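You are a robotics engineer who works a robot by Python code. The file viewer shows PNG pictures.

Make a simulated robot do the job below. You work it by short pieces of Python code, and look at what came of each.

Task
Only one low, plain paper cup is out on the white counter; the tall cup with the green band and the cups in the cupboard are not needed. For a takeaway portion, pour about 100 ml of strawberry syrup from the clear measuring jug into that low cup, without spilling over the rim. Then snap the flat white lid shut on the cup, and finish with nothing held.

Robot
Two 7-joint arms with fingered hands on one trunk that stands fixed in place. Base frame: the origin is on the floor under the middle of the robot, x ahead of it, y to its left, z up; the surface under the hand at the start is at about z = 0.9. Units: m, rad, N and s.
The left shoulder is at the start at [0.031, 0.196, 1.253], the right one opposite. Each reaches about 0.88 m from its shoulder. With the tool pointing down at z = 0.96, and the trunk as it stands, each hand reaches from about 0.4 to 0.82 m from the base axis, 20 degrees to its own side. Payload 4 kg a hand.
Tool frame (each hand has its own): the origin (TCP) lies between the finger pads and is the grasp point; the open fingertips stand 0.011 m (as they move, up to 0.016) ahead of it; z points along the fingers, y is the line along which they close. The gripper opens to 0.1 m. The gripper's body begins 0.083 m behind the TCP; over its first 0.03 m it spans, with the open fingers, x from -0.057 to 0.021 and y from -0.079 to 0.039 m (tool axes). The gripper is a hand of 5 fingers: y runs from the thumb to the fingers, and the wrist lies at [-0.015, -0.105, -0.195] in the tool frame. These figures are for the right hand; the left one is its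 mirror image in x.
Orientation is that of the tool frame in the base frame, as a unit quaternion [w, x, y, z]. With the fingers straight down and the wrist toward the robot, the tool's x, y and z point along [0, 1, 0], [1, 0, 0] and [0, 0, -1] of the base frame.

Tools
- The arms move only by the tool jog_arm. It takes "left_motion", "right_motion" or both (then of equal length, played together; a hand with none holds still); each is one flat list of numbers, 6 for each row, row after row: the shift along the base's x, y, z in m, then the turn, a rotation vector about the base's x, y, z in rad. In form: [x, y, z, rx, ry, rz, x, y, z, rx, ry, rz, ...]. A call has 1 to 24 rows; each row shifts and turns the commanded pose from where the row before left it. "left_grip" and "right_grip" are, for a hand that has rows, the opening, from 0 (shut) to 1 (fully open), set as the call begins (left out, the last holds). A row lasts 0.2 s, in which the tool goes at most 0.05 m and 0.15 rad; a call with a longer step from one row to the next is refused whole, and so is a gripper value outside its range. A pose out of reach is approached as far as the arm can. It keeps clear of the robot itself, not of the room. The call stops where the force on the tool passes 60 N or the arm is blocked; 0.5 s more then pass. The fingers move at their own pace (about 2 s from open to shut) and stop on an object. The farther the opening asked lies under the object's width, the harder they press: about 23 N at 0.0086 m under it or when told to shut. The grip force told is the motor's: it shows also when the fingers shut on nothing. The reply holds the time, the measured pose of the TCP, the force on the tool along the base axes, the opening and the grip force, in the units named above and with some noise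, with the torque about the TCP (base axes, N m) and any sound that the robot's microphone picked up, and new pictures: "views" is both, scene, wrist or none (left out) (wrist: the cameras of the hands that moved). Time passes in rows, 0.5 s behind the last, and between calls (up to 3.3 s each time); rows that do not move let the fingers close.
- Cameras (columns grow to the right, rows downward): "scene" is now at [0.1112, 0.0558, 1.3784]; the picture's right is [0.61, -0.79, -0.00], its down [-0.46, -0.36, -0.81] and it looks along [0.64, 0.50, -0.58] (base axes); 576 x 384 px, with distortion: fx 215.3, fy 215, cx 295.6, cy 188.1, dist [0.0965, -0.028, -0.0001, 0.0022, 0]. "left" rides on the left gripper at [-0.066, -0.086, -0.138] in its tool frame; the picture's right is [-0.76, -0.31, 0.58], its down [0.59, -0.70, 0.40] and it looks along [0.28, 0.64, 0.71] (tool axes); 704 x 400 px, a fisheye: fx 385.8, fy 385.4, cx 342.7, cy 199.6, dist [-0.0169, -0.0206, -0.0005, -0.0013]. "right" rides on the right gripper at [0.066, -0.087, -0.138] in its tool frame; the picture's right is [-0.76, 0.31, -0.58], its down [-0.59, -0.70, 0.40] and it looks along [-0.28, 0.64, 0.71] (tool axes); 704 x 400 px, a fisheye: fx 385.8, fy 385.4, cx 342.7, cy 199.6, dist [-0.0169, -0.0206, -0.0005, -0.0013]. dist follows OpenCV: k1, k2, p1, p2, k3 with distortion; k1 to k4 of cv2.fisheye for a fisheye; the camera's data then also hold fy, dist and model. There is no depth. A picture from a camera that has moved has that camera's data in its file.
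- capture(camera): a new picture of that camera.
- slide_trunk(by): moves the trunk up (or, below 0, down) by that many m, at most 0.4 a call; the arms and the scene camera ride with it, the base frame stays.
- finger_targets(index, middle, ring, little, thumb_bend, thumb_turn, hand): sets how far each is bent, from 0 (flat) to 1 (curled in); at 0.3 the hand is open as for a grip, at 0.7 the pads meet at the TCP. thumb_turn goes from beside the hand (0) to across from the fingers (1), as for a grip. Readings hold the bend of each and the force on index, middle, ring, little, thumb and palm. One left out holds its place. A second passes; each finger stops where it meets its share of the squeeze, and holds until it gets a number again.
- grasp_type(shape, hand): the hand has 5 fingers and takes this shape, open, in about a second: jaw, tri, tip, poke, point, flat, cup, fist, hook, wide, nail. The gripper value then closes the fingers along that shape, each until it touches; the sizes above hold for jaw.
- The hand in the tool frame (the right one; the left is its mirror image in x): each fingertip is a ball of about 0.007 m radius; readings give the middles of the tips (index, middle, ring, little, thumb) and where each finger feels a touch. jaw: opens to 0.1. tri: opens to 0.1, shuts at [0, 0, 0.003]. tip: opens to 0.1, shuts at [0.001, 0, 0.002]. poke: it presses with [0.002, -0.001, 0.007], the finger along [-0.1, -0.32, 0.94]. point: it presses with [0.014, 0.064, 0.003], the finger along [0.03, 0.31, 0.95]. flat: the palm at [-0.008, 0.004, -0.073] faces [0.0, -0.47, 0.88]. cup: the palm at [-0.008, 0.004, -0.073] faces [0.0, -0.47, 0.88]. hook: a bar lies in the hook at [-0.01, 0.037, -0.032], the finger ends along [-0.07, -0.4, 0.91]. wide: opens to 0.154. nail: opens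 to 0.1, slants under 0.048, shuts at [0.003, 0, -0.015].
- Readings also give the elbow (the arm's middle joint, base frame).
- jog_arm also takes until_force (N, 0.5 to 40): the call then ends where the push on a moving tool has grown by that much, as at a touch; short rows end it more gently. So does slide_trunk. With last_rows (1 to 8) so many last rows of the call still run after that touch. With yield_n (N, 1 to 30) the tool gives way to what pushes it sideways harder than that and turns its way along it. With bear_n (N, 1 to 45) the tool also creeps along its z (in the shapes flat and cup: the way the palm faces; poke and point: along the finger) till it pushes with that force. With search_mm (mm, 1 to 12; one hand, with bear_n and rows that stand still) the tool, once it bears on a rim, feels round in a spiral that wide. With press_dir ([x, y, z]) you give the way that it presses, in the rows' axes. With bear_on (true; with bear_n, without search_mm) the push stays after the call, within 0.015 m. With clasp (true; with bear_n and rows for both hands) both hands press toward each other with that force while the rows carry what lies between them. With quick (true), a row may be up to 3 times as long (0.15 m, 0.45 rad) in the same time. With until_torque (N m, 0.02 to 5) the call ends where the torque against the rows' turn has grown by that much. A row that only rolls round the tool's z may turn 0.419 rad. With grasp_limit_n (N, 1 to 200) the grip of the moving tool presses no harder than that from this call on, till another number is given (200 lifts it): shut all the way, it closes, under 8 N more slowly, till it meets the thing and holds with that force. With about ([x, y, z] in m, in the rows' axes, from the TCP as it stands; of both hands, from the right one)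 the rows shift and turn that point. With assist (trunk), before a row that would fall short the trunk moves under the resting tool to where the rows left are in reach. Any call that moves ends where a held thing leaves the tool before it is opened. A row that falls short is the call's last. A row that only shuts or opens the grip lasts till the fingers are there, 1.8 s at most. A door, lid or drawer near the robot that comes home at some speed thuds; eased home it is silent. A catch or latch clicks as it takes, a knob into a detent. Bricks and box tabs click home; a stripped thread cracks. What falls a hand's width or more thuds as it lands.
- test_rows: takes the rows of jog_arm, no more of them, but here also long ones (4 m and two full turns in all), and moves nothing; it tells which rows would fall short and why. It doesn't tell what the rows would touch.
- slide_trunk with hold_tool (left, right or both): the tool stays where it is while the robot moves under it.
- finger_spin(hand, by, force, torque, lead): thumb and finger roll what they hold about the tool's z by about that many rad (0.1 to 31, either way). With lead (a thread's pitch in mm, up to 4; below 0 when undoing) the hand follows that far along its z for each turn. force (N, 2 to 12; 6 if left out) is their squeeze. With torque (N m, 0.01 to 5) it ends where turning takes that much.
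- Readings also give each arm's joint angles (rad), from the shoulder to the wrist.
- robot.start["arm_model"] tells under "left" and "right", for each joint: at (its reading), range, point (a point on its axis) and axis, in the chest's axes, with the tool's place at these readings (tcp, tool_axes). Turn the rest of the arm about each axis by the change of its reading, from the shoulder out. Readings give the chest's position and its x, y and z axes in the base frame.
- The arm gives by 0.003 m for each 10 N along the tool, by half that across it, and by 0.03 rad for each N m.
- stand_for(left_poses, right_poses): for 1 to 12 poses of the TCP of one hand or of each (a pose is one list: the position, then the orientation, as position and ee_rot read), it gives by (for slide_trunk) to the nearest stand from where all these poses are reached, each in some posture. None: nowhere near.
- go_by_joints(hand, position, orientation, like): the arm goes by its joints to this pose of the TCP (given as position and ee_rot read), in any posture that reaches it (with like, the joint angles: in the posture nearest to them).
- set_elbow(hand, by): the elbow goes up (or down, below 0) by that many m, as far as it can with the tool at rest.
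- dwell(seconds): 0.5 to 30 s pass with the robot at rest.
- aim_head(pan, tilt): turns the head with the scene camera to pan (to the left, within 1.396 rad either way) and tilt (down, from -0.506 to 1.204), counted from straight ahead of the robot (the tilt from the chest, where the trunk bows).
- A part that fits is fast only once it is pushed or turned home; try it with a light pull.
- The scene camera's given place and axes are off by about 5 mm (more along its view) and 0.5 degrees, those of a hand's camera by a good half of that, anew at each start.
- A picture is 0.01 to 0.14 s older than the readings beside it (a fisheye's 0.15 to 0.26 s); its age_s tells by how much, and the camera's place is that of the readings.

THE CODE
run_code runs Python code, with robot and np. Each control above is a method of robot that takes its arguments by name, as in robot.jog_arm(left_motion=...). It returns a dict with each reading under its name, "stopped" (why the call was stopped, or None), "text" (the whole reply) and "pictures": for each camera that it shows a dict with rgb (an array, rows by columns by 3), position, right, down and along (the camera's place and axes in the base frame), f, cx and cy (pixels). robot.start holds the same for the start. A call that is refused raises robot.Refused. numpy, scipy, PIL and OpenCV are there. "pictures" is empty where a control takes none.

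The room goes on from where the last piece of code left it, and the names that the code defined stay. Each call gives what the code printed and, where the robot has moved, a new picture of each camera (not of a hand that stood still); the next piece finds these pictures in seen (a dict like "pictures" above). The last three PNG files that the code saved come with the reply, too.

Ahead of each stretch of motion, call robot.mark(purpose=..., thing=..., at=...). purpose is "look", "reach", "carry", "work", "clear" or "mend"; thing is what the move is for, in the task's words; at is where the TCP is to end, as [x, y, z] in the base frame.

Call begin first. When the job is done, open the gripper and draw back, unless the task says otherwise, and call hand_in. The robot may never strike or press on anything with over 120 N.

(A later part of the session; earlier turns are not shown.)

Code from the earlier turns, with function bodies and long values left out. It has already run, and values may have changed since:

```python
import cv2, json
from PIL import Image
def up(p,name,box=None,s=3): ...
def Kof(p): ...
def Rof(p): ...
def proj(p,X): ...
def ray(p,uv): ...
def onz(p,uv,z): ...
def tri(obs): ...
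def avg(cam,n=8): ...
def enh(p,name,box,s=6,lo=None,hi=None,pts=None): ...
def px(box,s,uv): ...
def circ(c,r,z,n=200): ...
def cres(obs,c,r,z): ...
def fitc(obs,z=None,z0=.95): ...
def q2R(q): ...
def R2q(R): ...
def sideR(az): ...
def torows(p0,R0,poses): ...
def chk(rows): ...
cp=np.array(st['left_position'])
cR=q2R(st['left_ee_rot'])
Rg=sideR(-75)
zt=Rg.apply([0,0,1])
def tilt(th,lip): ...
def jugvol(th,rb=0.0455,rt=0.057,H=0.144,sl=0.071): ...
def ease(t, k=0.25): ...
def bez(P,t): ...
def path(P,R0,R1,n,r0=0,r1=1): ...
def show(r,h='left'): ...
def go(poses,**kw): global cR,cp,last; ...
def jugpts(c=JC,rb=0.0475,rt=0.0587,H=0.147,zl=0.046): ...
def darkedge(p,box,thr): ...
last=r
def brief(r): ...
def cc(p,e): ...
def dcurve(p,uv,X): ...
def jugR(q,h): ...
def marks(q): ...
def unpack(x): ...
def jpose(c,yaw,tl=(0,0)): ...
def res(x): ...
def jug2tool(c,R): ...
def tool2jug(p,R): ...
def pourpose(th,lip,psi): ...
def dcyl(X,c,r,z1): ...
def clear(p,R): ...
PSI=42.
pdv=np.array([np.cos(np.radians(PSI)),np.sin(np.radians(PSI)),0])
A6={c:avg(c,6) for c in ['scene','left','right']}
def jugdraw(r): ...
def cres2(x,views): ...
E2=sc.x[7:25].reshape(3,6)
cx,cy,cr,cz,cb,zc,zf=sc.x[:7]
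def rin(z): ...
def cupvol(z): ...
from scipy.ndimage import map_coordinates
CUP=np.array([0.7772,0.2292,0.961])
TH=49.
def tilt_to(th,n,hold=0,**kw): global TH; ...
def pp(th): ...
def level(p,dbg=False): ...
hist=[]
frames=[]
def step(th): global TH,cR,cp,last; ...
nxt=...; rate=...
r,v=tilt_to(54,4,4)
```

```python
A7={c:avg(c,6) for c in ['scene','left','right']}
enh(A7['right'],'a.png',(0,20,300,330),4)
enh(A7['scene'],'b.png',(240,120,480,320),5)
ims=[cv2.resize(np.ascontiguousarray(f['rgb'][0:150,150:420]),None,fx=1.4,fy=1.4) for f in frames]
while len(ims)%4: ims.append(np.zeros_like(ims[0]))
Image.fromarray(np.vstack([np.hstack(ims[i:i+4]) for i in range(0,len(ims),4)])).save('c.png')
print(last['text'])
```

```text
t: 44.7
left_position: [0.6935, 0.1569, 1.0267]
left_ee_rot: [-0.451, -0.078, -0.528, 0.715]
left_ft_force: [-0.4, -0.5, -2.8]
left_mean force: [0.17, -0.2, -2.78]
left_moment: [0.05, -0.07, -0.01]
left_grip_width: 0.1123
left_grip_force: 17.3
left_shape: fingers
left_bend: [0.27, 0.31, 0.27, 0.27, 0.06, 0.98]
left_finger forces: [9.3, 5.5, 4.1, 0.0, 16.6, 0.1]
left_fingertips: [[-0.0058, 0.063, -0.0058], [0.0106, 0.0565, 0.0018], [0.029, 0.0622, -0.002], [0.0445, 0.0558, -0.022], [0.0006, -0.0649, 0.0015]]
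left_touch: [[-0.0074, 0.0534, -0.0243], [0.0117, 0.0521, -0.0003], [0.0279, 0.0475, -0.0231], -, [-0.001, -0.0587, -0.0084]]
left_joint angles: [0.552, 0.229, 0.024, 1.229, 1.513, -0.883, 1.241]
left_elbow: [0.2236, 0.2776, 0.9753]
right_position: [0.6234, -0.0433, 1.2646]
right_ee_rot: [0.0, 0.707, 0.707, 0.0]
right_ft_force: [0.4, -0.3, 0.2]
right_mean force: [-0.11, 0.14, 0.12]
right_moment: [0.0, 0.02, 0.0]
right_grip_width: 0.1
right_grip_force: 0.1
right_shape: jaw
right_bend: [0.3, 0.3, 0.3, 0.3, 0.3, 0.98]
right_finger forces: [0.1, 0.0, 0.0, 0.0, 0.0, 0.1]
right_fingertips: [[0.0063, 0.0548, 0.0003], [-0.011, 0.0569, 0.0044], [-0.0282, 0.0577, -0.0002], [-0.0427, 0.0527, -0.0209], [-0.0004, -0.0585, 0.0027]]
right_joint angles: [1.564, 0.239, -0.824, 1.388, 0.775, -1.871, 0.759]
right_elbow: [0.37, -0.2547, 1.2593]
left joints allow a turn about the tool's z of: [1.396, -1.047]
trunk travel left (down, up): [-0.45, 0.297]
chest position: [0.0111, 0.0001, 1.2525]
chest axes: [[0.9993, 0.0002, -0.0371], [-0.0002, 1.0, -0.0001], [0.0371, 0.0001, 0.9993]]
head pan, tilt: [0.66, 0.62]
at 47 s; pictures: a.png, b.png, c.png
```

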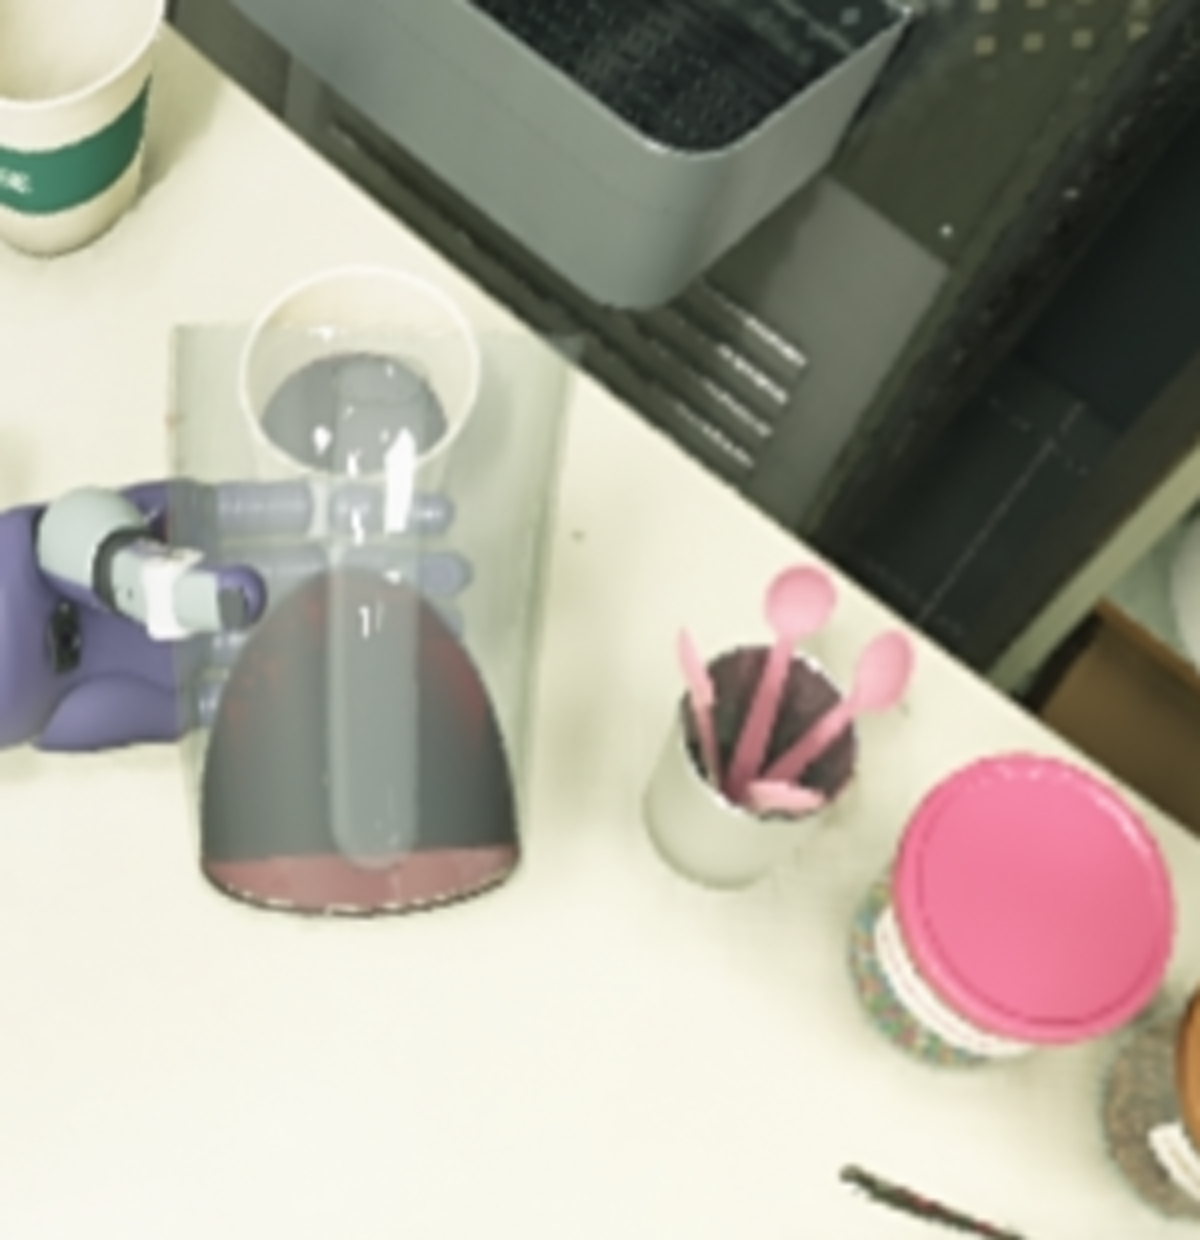

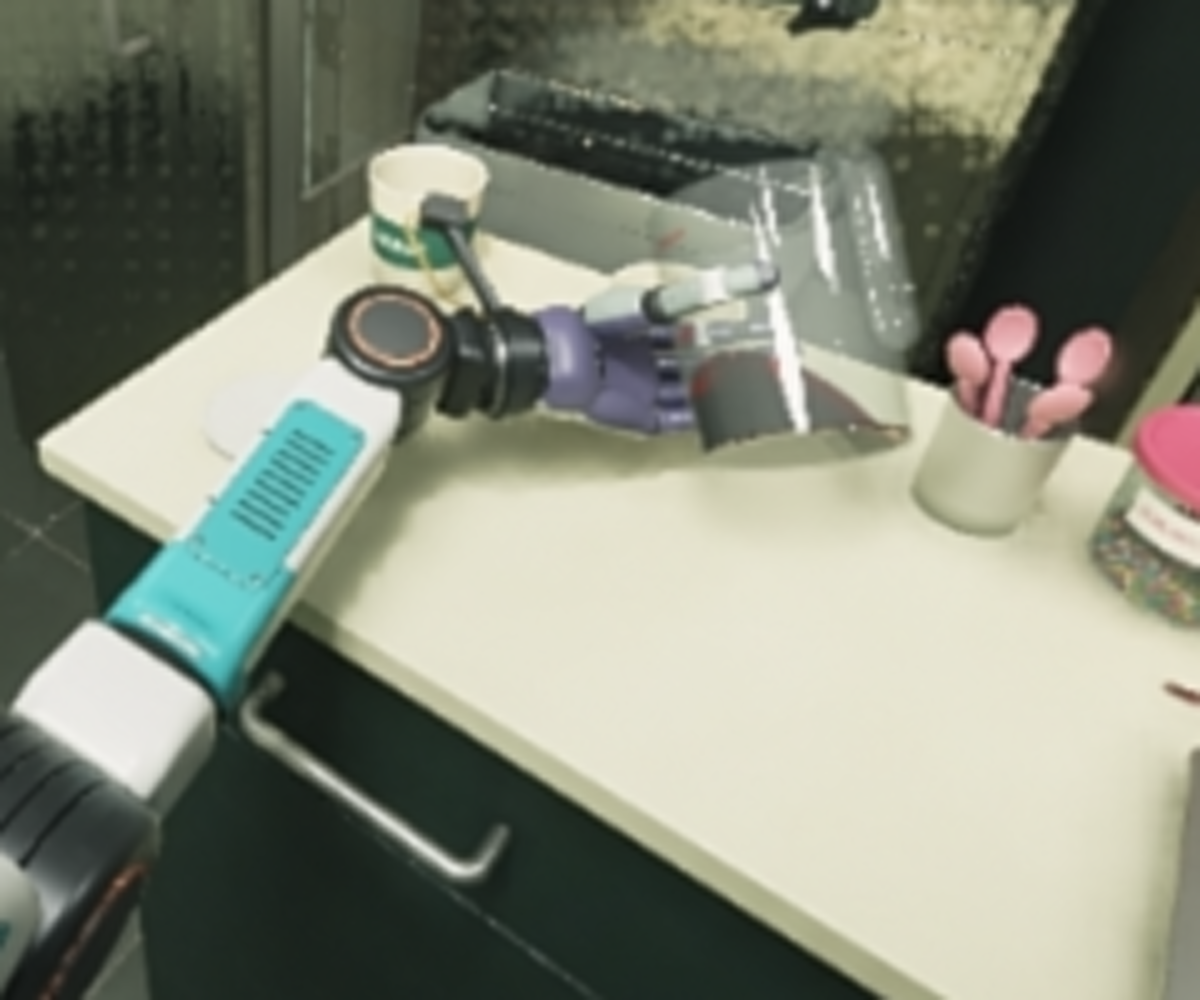

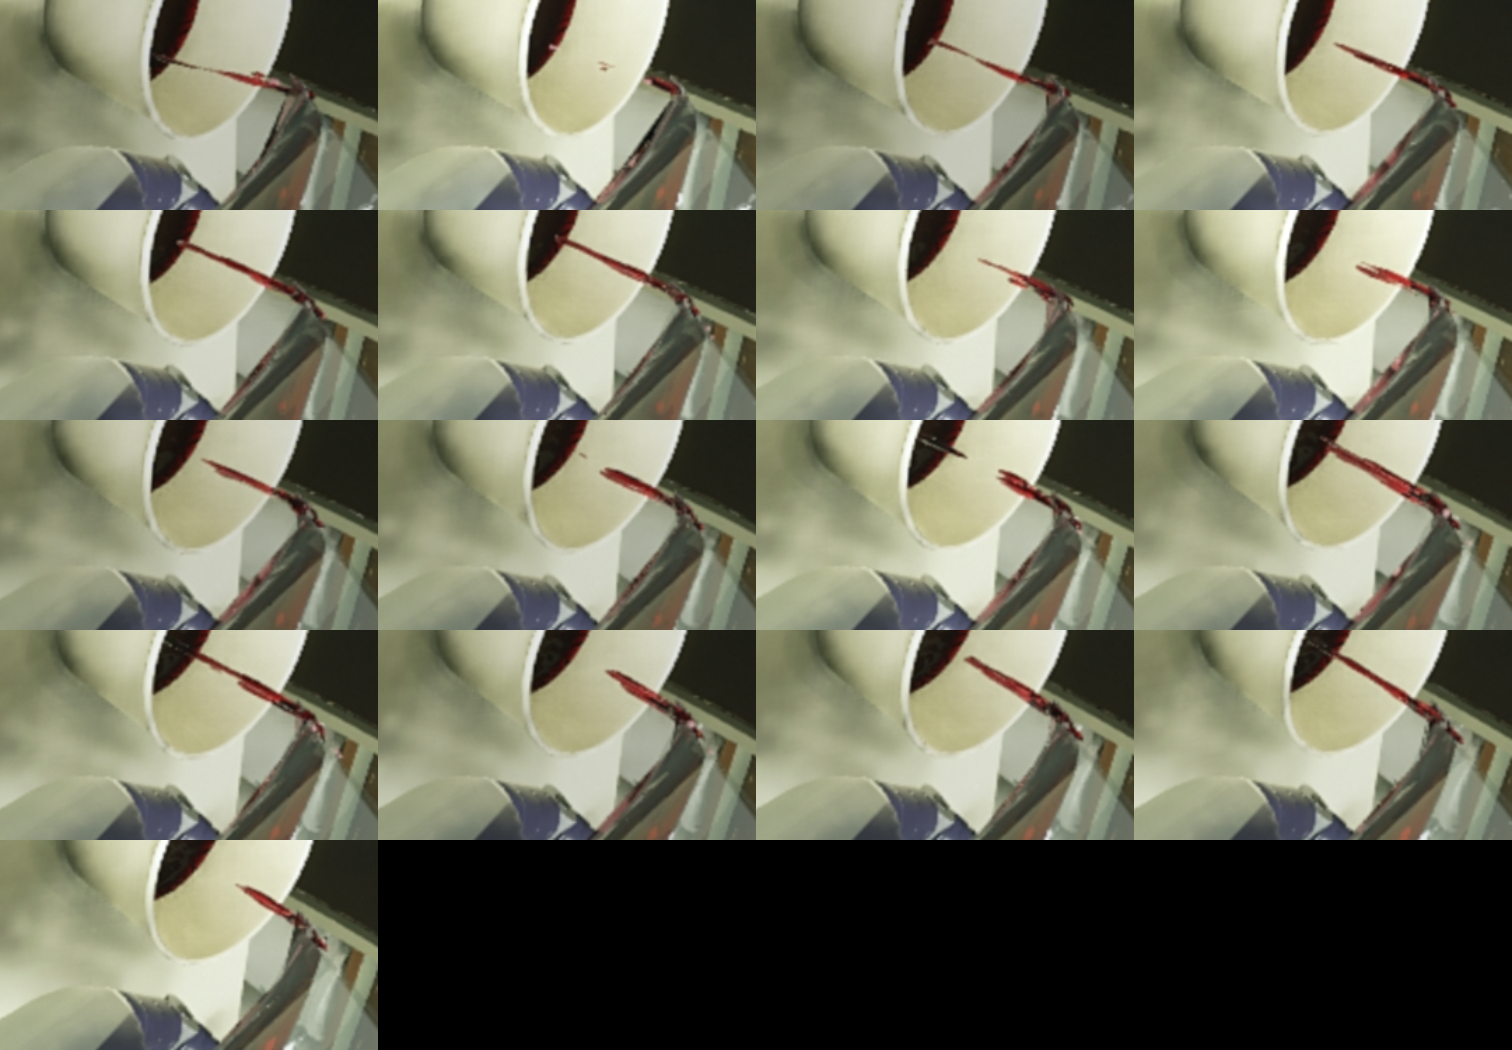

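```python
enh(A7['left'],'a.png',(150,0,350,120),7,0,200)
enh(A7['left'],'b.png',(150,60,450,400),3,0,200)
enh(A7['right'],'c.png',(40,70,150,180),9,100,255)
print(level(A7['left'],True))
# level against rim in each frame
def rimfit(p):
    q=cc(p,E2[0]); g=p['rgb'].astype(np.float32)[:,:,2]; g=cv2.GaussianBlur(g,(0,0),0.8); best=None
    X=circ((cx,cy),cr,cz,240); U=proj(q,X); k=U[:,1]>6
    for du in np.arange(-5,5.1,.25):
        for dv in np.arange(-5,5.1,.25):
            s=map_coordinates(g,[U[k,1]+dv,U[k,0]+du],order=1).mean()
            if best is None or s>best[0]: best=(s,du,dv)
    return best[1:]
for h,f in zip(hist,frames):
    du,dv=rimfit(f); f2=dict(f); f2['cx']=f['cx']+du; f2['cy']=f['cy']+dv
    print(h[0],round(h[1],1),round(h[2]),du,dv,round(level(f2)[0],1))
```

```text
[44. 45. 45. 45. 45. 46. 46. 46. 46. 46. 46. 47. 47. 47. 47. 47. 47. 47. 47.]
(np.float64(46.42749657205087), np.float64(0.9176054644677398))
27.4 63.5 47 -1.75 0.75 51.7
29.0 63.5 55 1.5 0.0 50.7
29.7 64.1 44 -1.75 -2.25 53.3
30.8 64.7 53 0.25 0.0 51.7
31.5 65.3 52 1.0 -1.0 50.7
32.2 65.9 53 0.25 0.25 51.2
34.0 66.5 45 -0.25 -2.25 50.7
34.7 67.1 47 -1.0 -1.0 51.2
35.6 67.7 47 -0.75 -1.25 51.7
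36.6 68.3 53 0.5 0.25 51.2
37.3 68.9 53 -0.25 0.75 51.7
38.0 69.5 47 -1.5 -0.25 51.7
39.1 70.1 49 1.25 -2.25 50.7
39.7 70.7 43 -4.75 1.5 51.7
40.6 71.3 57 1.5 1.0 50.7
41.7 71.9 52 -1.25 0.25 53.9
42.4 72.5 45 -3.0 0.25 52.8
at 47 s; pictures: a.png, b.png, c.png
```

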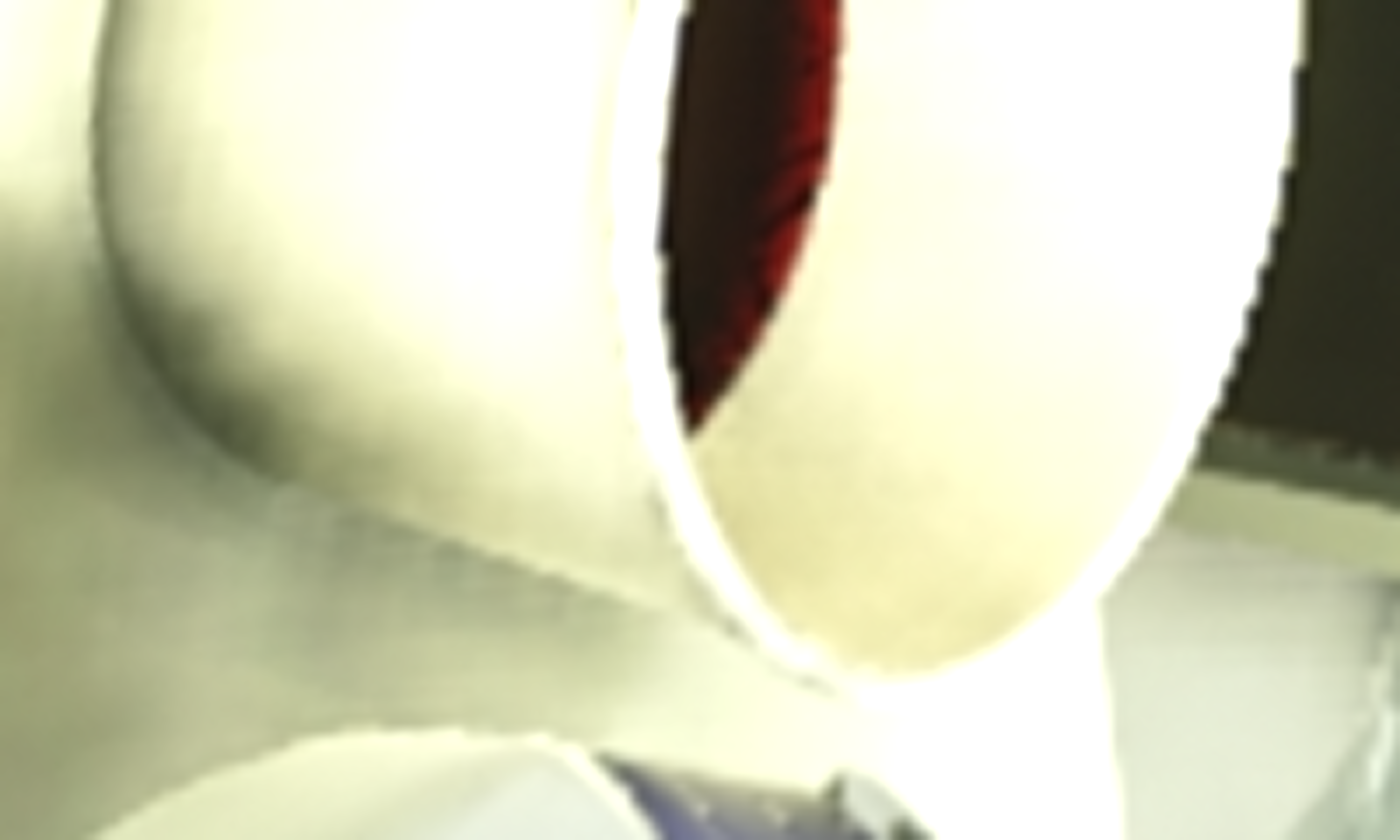

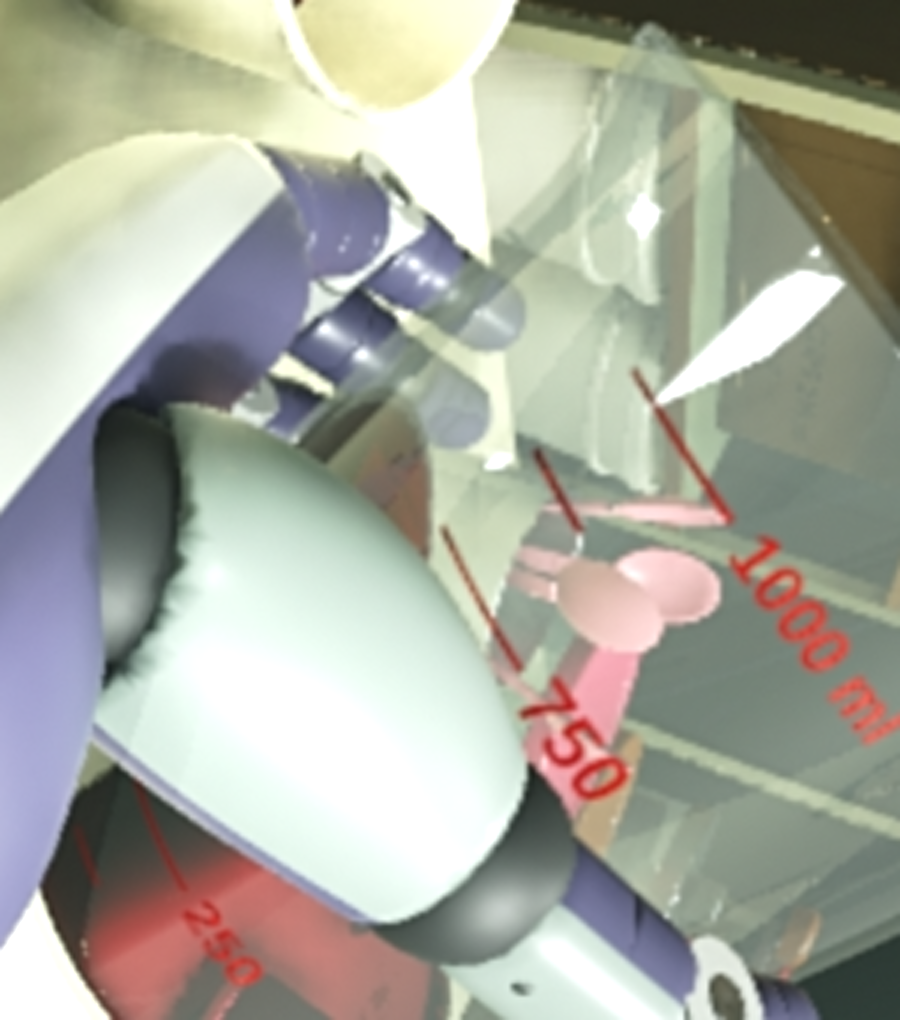

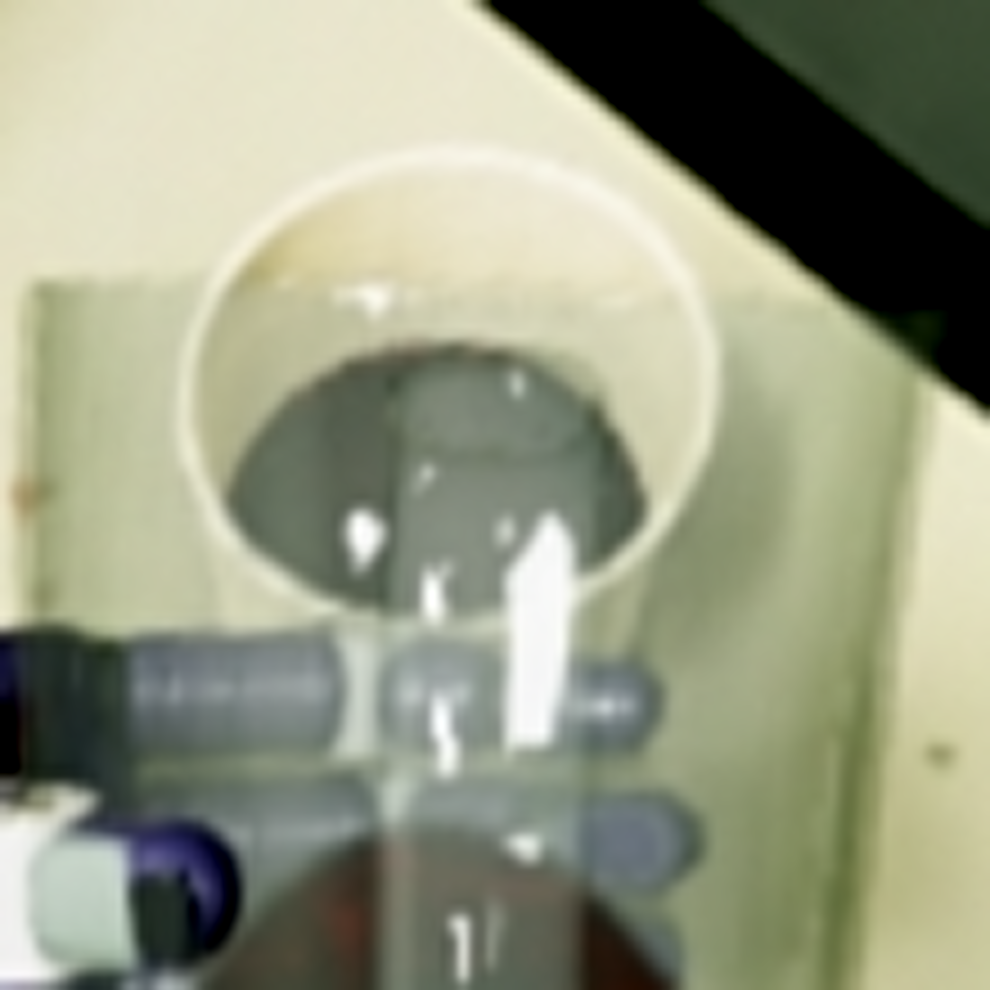

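```python
def tile(fs,box,s,name,nc=2):
    x0,y0,x1,y1=box
    ims=[cv2.resize(np.ascontiguousarray(np.clip(255*(f['rgb'][y0:y1,x0:x1]/255.)**0.7,0,255).astype(np.uint8)),None,fx=s,fy=s,interpolation=cv2.INTER_CUBIC) for f in fs]
    Image.fromarray(np.vstack([np.hstack(ims[i:i+nc]) for i in range(0,len(ims),nc)])).save(name)
tile([frames[i] for i in (0,1,2,4)],(240,0,410,170),4,'a.png')
tile([frames[i] for i in (5,10,11,15)],(240,0,410,170),4,'b.png')
tile([frames[i] for i in (0,5,11,15)],(140,60,460,400),2,'c.png')
```

```text
at 47 s; pictures: a.png, b.png, c.png
```

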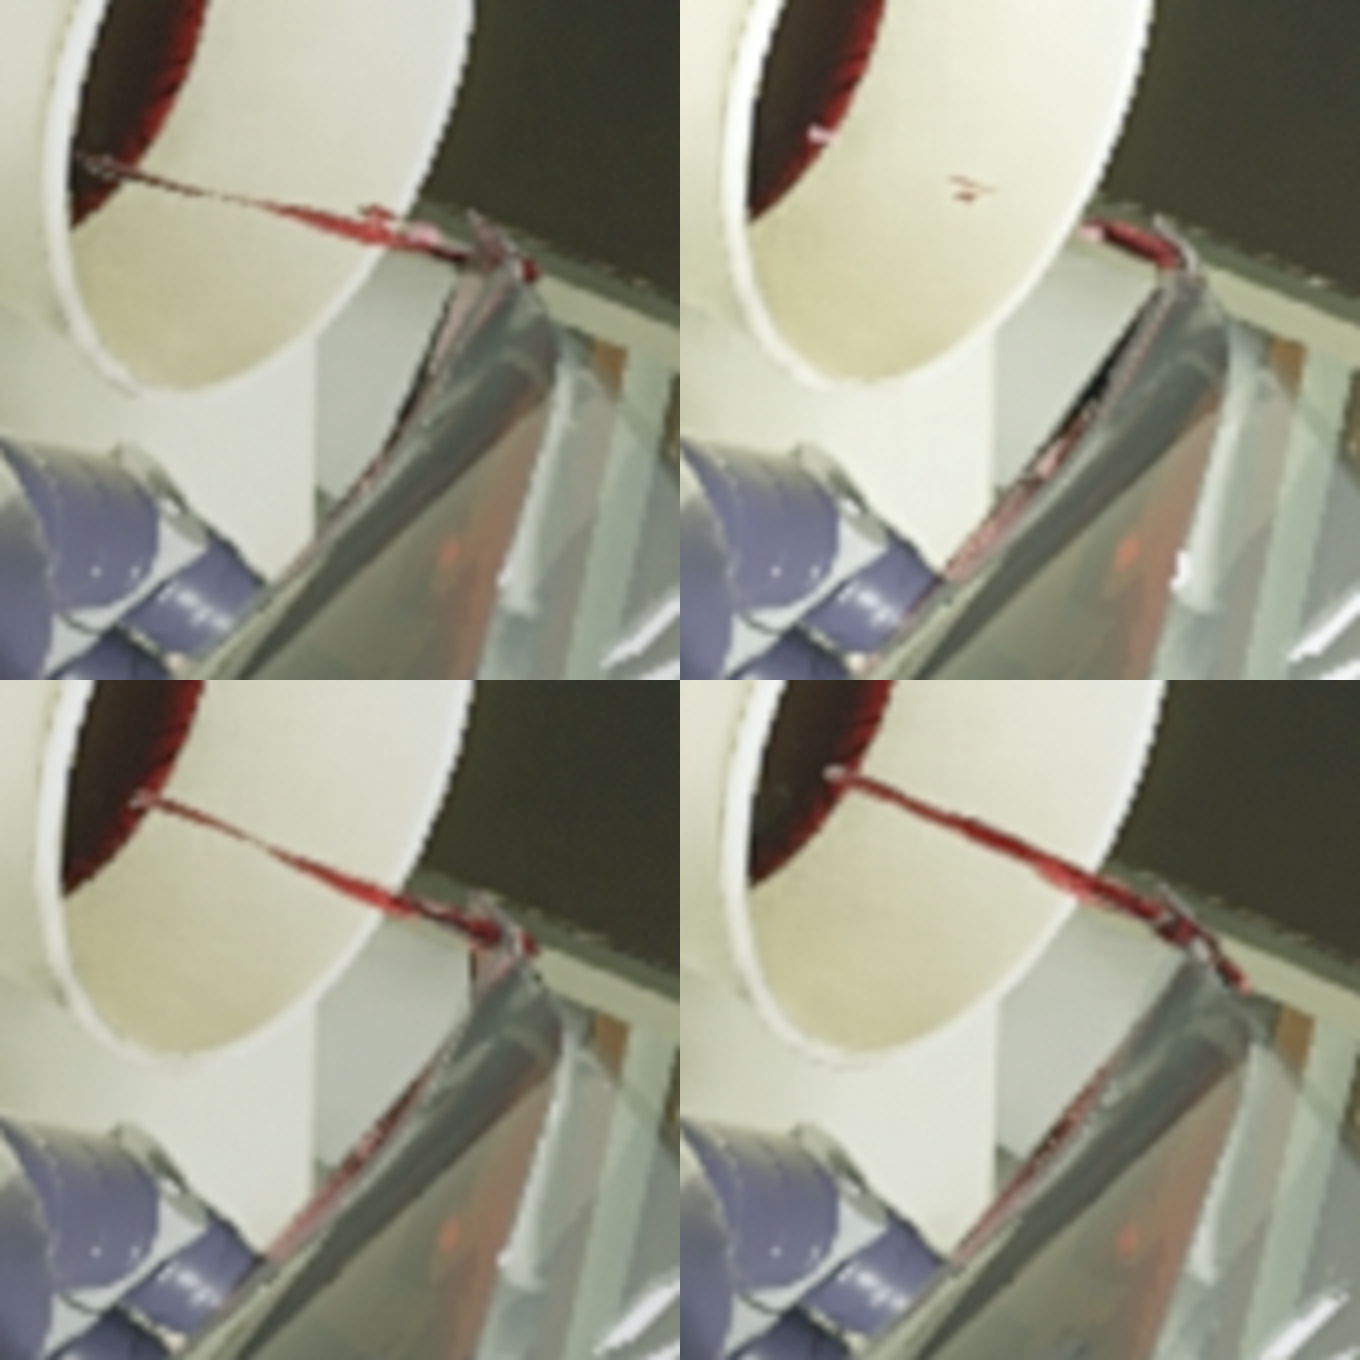

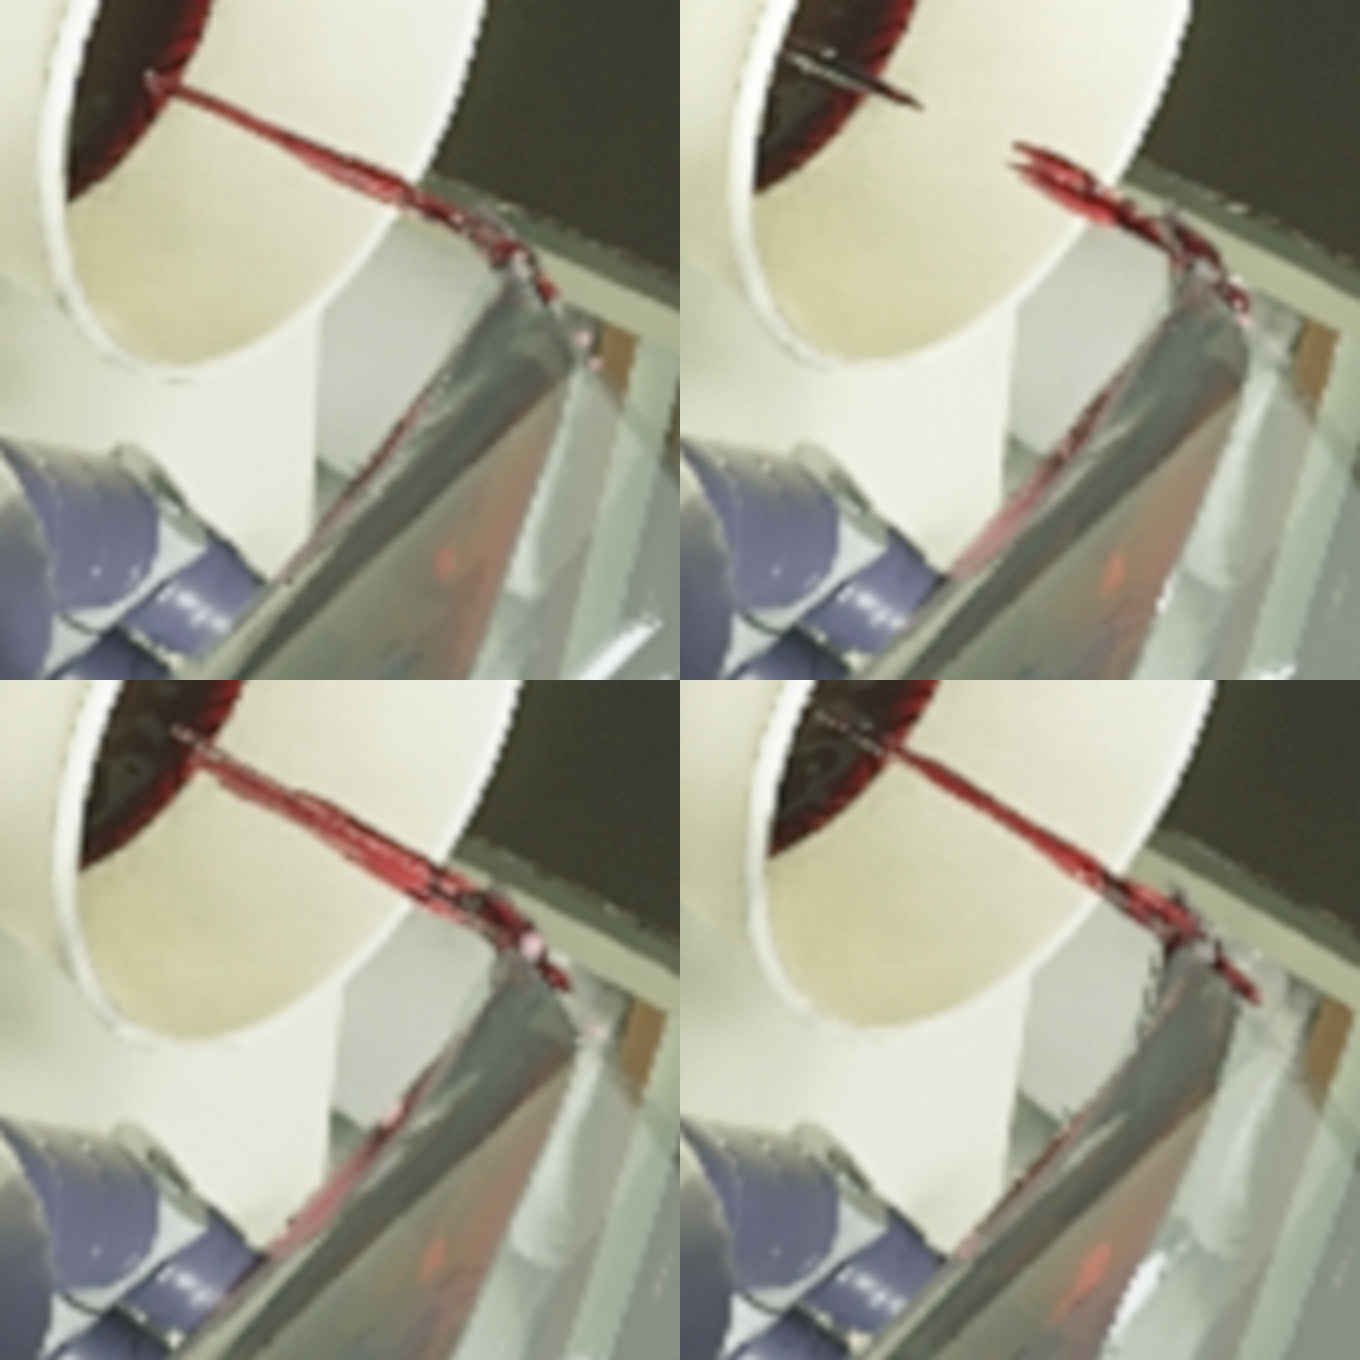

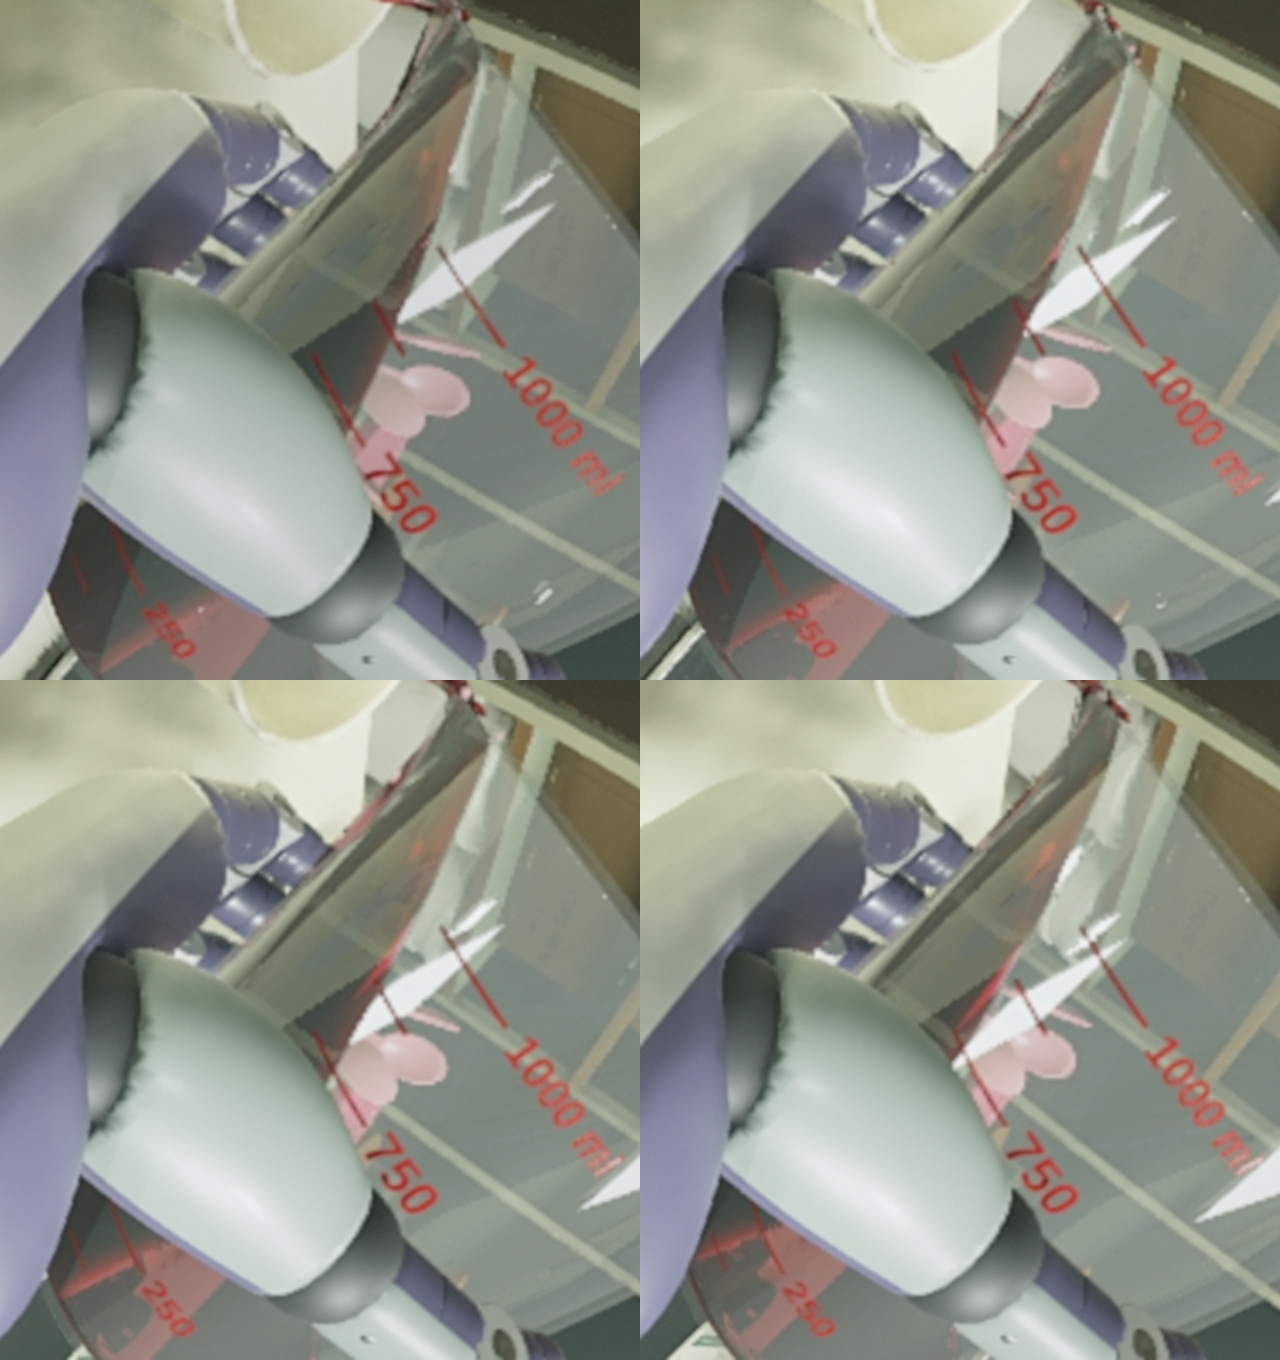

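```python
pset=np.array([0.542,0.244,0.985]); pab=pset+[0,0,0.014]
poses=path([cp,cp+[-0.04,0.0,0.015],pab+[0.05,-0.03,0.04],pab],cR,Rg,16,0,0.8)
print(np.min([clear(p,R) for p,R in poses],0))
robot.mark(purpose='carry',thing='clear measuring jug',at=[float(v) for v in pset])
r=go(poses); brief(r)
r=robot.dwell(seconds=6); print(r['left_mean force'],r['right_mean force']); W1=r['left_mean force']
A8={c:avg(c,8) for c in ['scene','left','right']}
enh(A8['right'],'a.png',(0,40,200,300),5)
enh(A8['scene'],'b.png',(240,130,440,280),6)
```

```text
[0.0127 0.0251 0.0386 0.0092 0.1512 0.0262]
rows (16, np.float64(0.01760009842503463), np.float64(0.09817861889688385))
err [-0.0001 -0.0009  0.0002] [0.0015 0.0042 0.007 ]
t: 50.2
left_position: [0.5419, 0.2431, 0.9992]
left_ee_rot: [0.561, 0.428, 0.564, -0.429]
left_ft_force: [0.0, 2.0, -2.7]
left_moment: [0.0, 0.0, -0.02]
left_grip_width: 0.1121
left_grip_force: 16.8
left_shape: fingers
left_bend: [0.28, 0.31, 0.27, 0.27, 0.06, 0.98]
left_finger forces: [8.4, 5.2, 3.8, 0.1, 17.1, 0.1]
left_fingertips: [[-0.0062, 0.0615, -0.0056], [0.0106, 0.0565, 0.0018], [0.029, 0.0622, -0.002], [0.0445, 0.0558, -0.022], [0.0006, -0.0649, 0.0015]]
left_touch: [[-0.0081, 0.0543, -0.0233], [0.0107, 0.0504, -0.0001], [0.0292, 0.0476, -0.0221], -, [-0.0001, -0.0574, -0.0082]]
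left_joint angles: [0.113, 0.347, 0.278, 1.656, 1.693, -0.922, 0.316]
left_elbow: [0.0845, 0.3208, 0.9363]
left joints allow a turn about the tool's z of: [1.745, -2.793]
[0.05, -0.05, -3.0] [0.0, 0.05, 0.08]
at 56 s; pictures: scene, left, a.png, b.png
```

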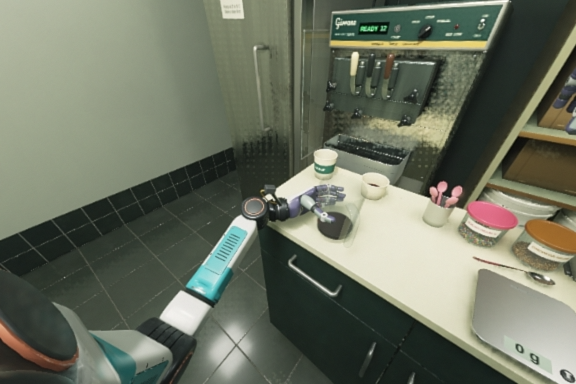

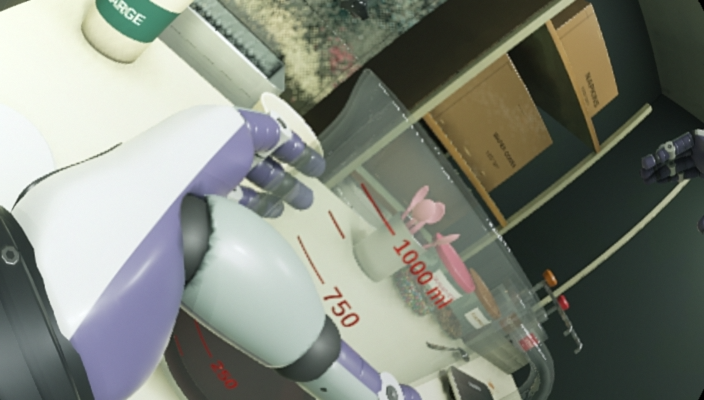

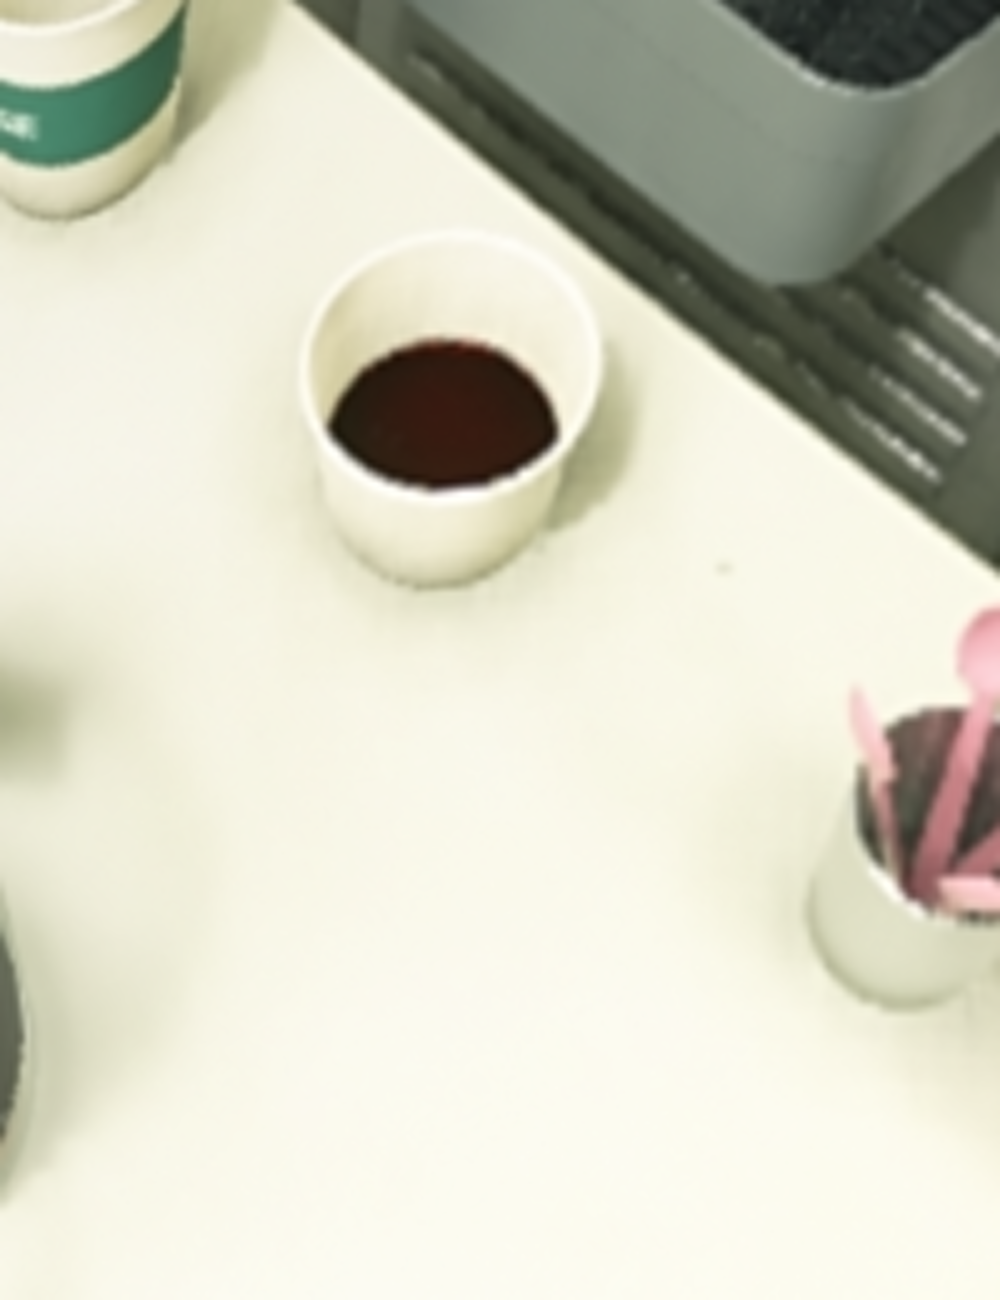

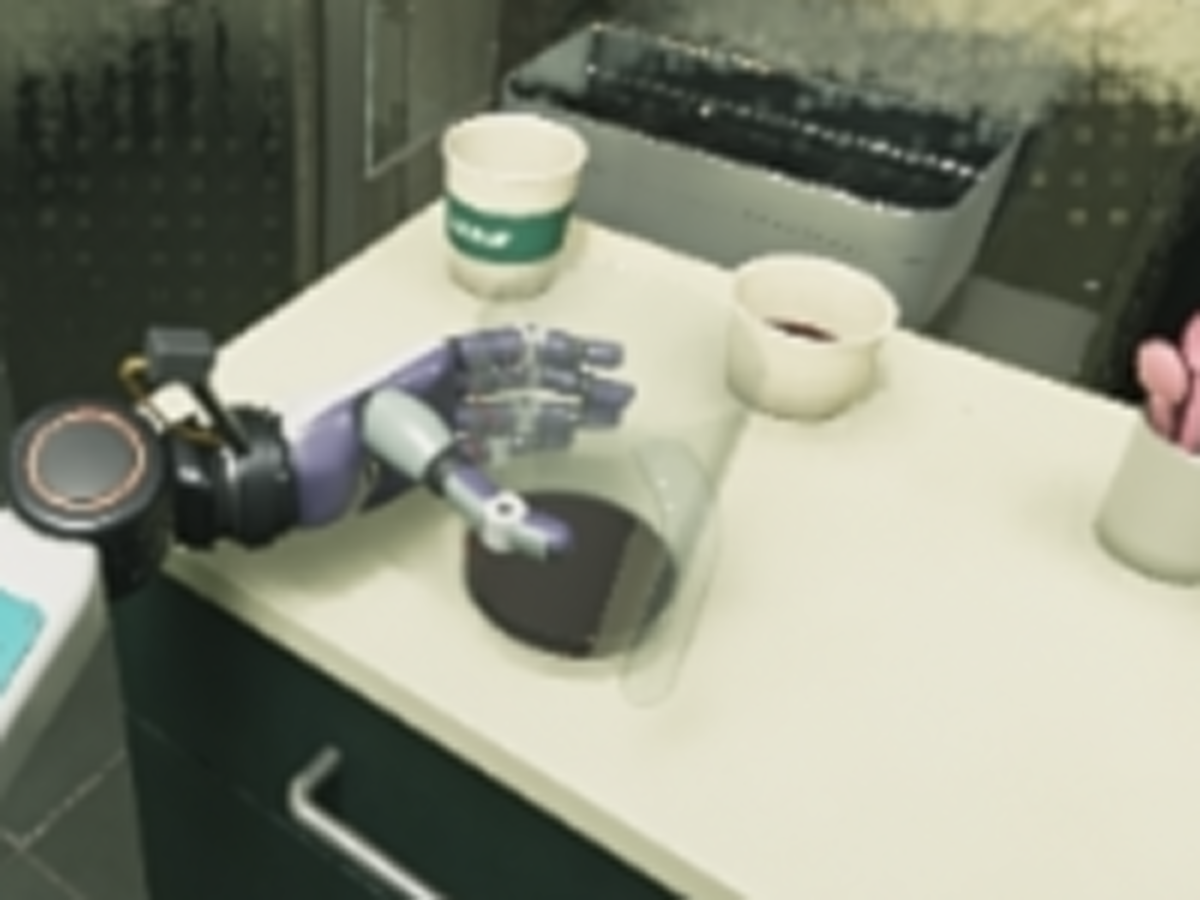

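```python
r=go([(cp+[0,0,-0.003*(i+1)],cR) for i in range(7)],until_force=2.5); brief(r)
```

```text
rows (7, np.float64(0.0030000000000000027), np.float64(0.0))
err [0. 0. 0.] [0. 0. 0.]
t: 58.0
left_position: [0.5413, 0.2436, 0.985]
left_ee_rot: [0.561, 0.43, 0.562, -0.431]
left_ft_force: [-0.2, 1.3, -1.2]
left_moment: [0.01, -0.05, 0.03]
left_grip_width: 0.1119
left_grip_force: 17.4
left_shape: fingers
left_bend: [0.28, 0.31, 0.27, 0.27, 0.06, 0.98]
left_finger forces: [8.3, 5.1, 3.8, 0.1, 17.0, 0.1]
left_fingertips: [[-0.0062, 0.0615, -0.0056], [0.0106, 0.0565, 0.0018], [0.0295, 0.0622, -0.0012], [0.0445, 0.0558, -0.022], [-0.0014, -0.0639, 0.002]]
left_touch: [[-0.0085, 0.0541, -0.0243], [0.0113, 0.0511, -0.0004], [0.0283, 0.0475, -0.0224], -, [-0.0015, -0.058, -0.0084]]
left_joint angles: [0.115, 0.333, 0.281, 1.616, 1.712, -0.932, 0.264]
left_elbow: [0.0856, 0.3153, 0.933]
left joints allow a turn about the tool's z of: [1.745, -2.793]
stopped in row 7 (left hand): the force on the tool changed by as much as was asked; the commanded pose now lies on the row's line, as far along as the tool got
at 58 s; pictures: scene, left
```

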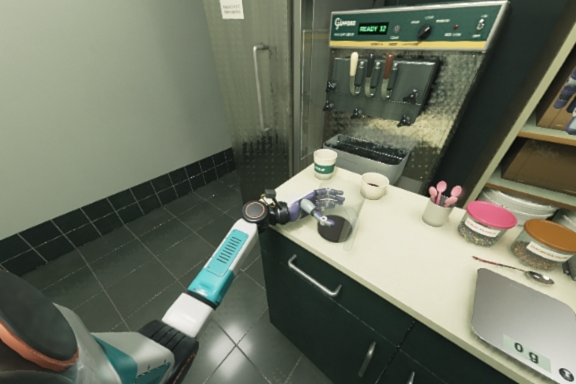

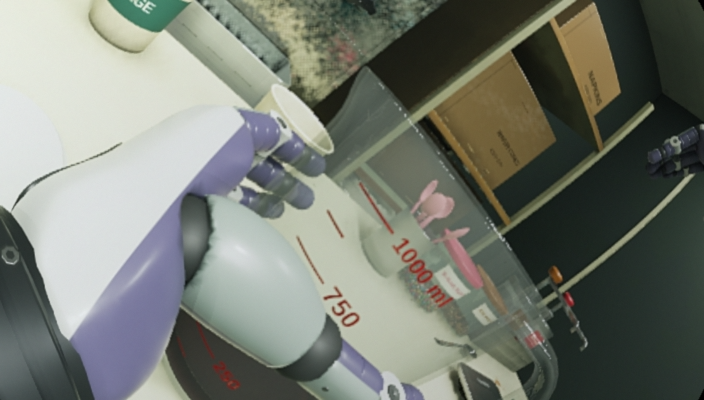

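```python
cR=Rg
pb=cp-0.115*zt+[0,0,0.003]
robot.mark(purpose='clear',thing='clear measuring jug',at=[float(v) for v in pb])
r=go([(cp,cR)]*3+path([cp,pb],cR,cR,7),left_grip=0.95); brief(r)
A9={c:avg(c,8) for c in ['scene','left']}
enh(A9['left'],'a.png',(260,200,480,400),5)
enh(A9['scene'],'b.png',(300,160,400,260),10,130,240)
```

```text
rows (10, np.float64(0.02191221405327531), np.float64(0.0))
err [0.0001 0.     0.0006] [-0.0003  0.002   0.0008]
t: 61.7
left_position: [0.5116, 0.3547, 0.9886]
left_ee_rot: [0.561, 0.43, 0.562, -0.431]
left_ft_force: [-0.5, 0.6, -0.1]
left_moment: [0.03, -0.01, 0.03]
left_grip_width: 0.1453
left_grip_force: 0.1
left_shape: wide
left_bend: [0.14, 0.16, 0.13, 0.0, 0.0, 1.0]
left_finger forces: [0.0, 0.0, 0.0, 0.1, 0.1, 0.1]
left_fingertips: [[-0.0058, 0.0783, -0.0171], [0.0111, 0.0798, -0.0123], [0.0265, 0.0798, -0.0157], [0.0462, 0.073, -0.0382], [-0.0001, -0.0815, -0.0104]]
left_joint angles: [0.108, 0.471, 0.452, 1.447, 1.887, -1.131, 0.169]
left_elbow: [0.079, 0.3668, 0.9557]
left joints allow a turn about the tool's z of: [1.396, -2.269]
at 62 s; pictures: scene, left, a.png, b.png
```

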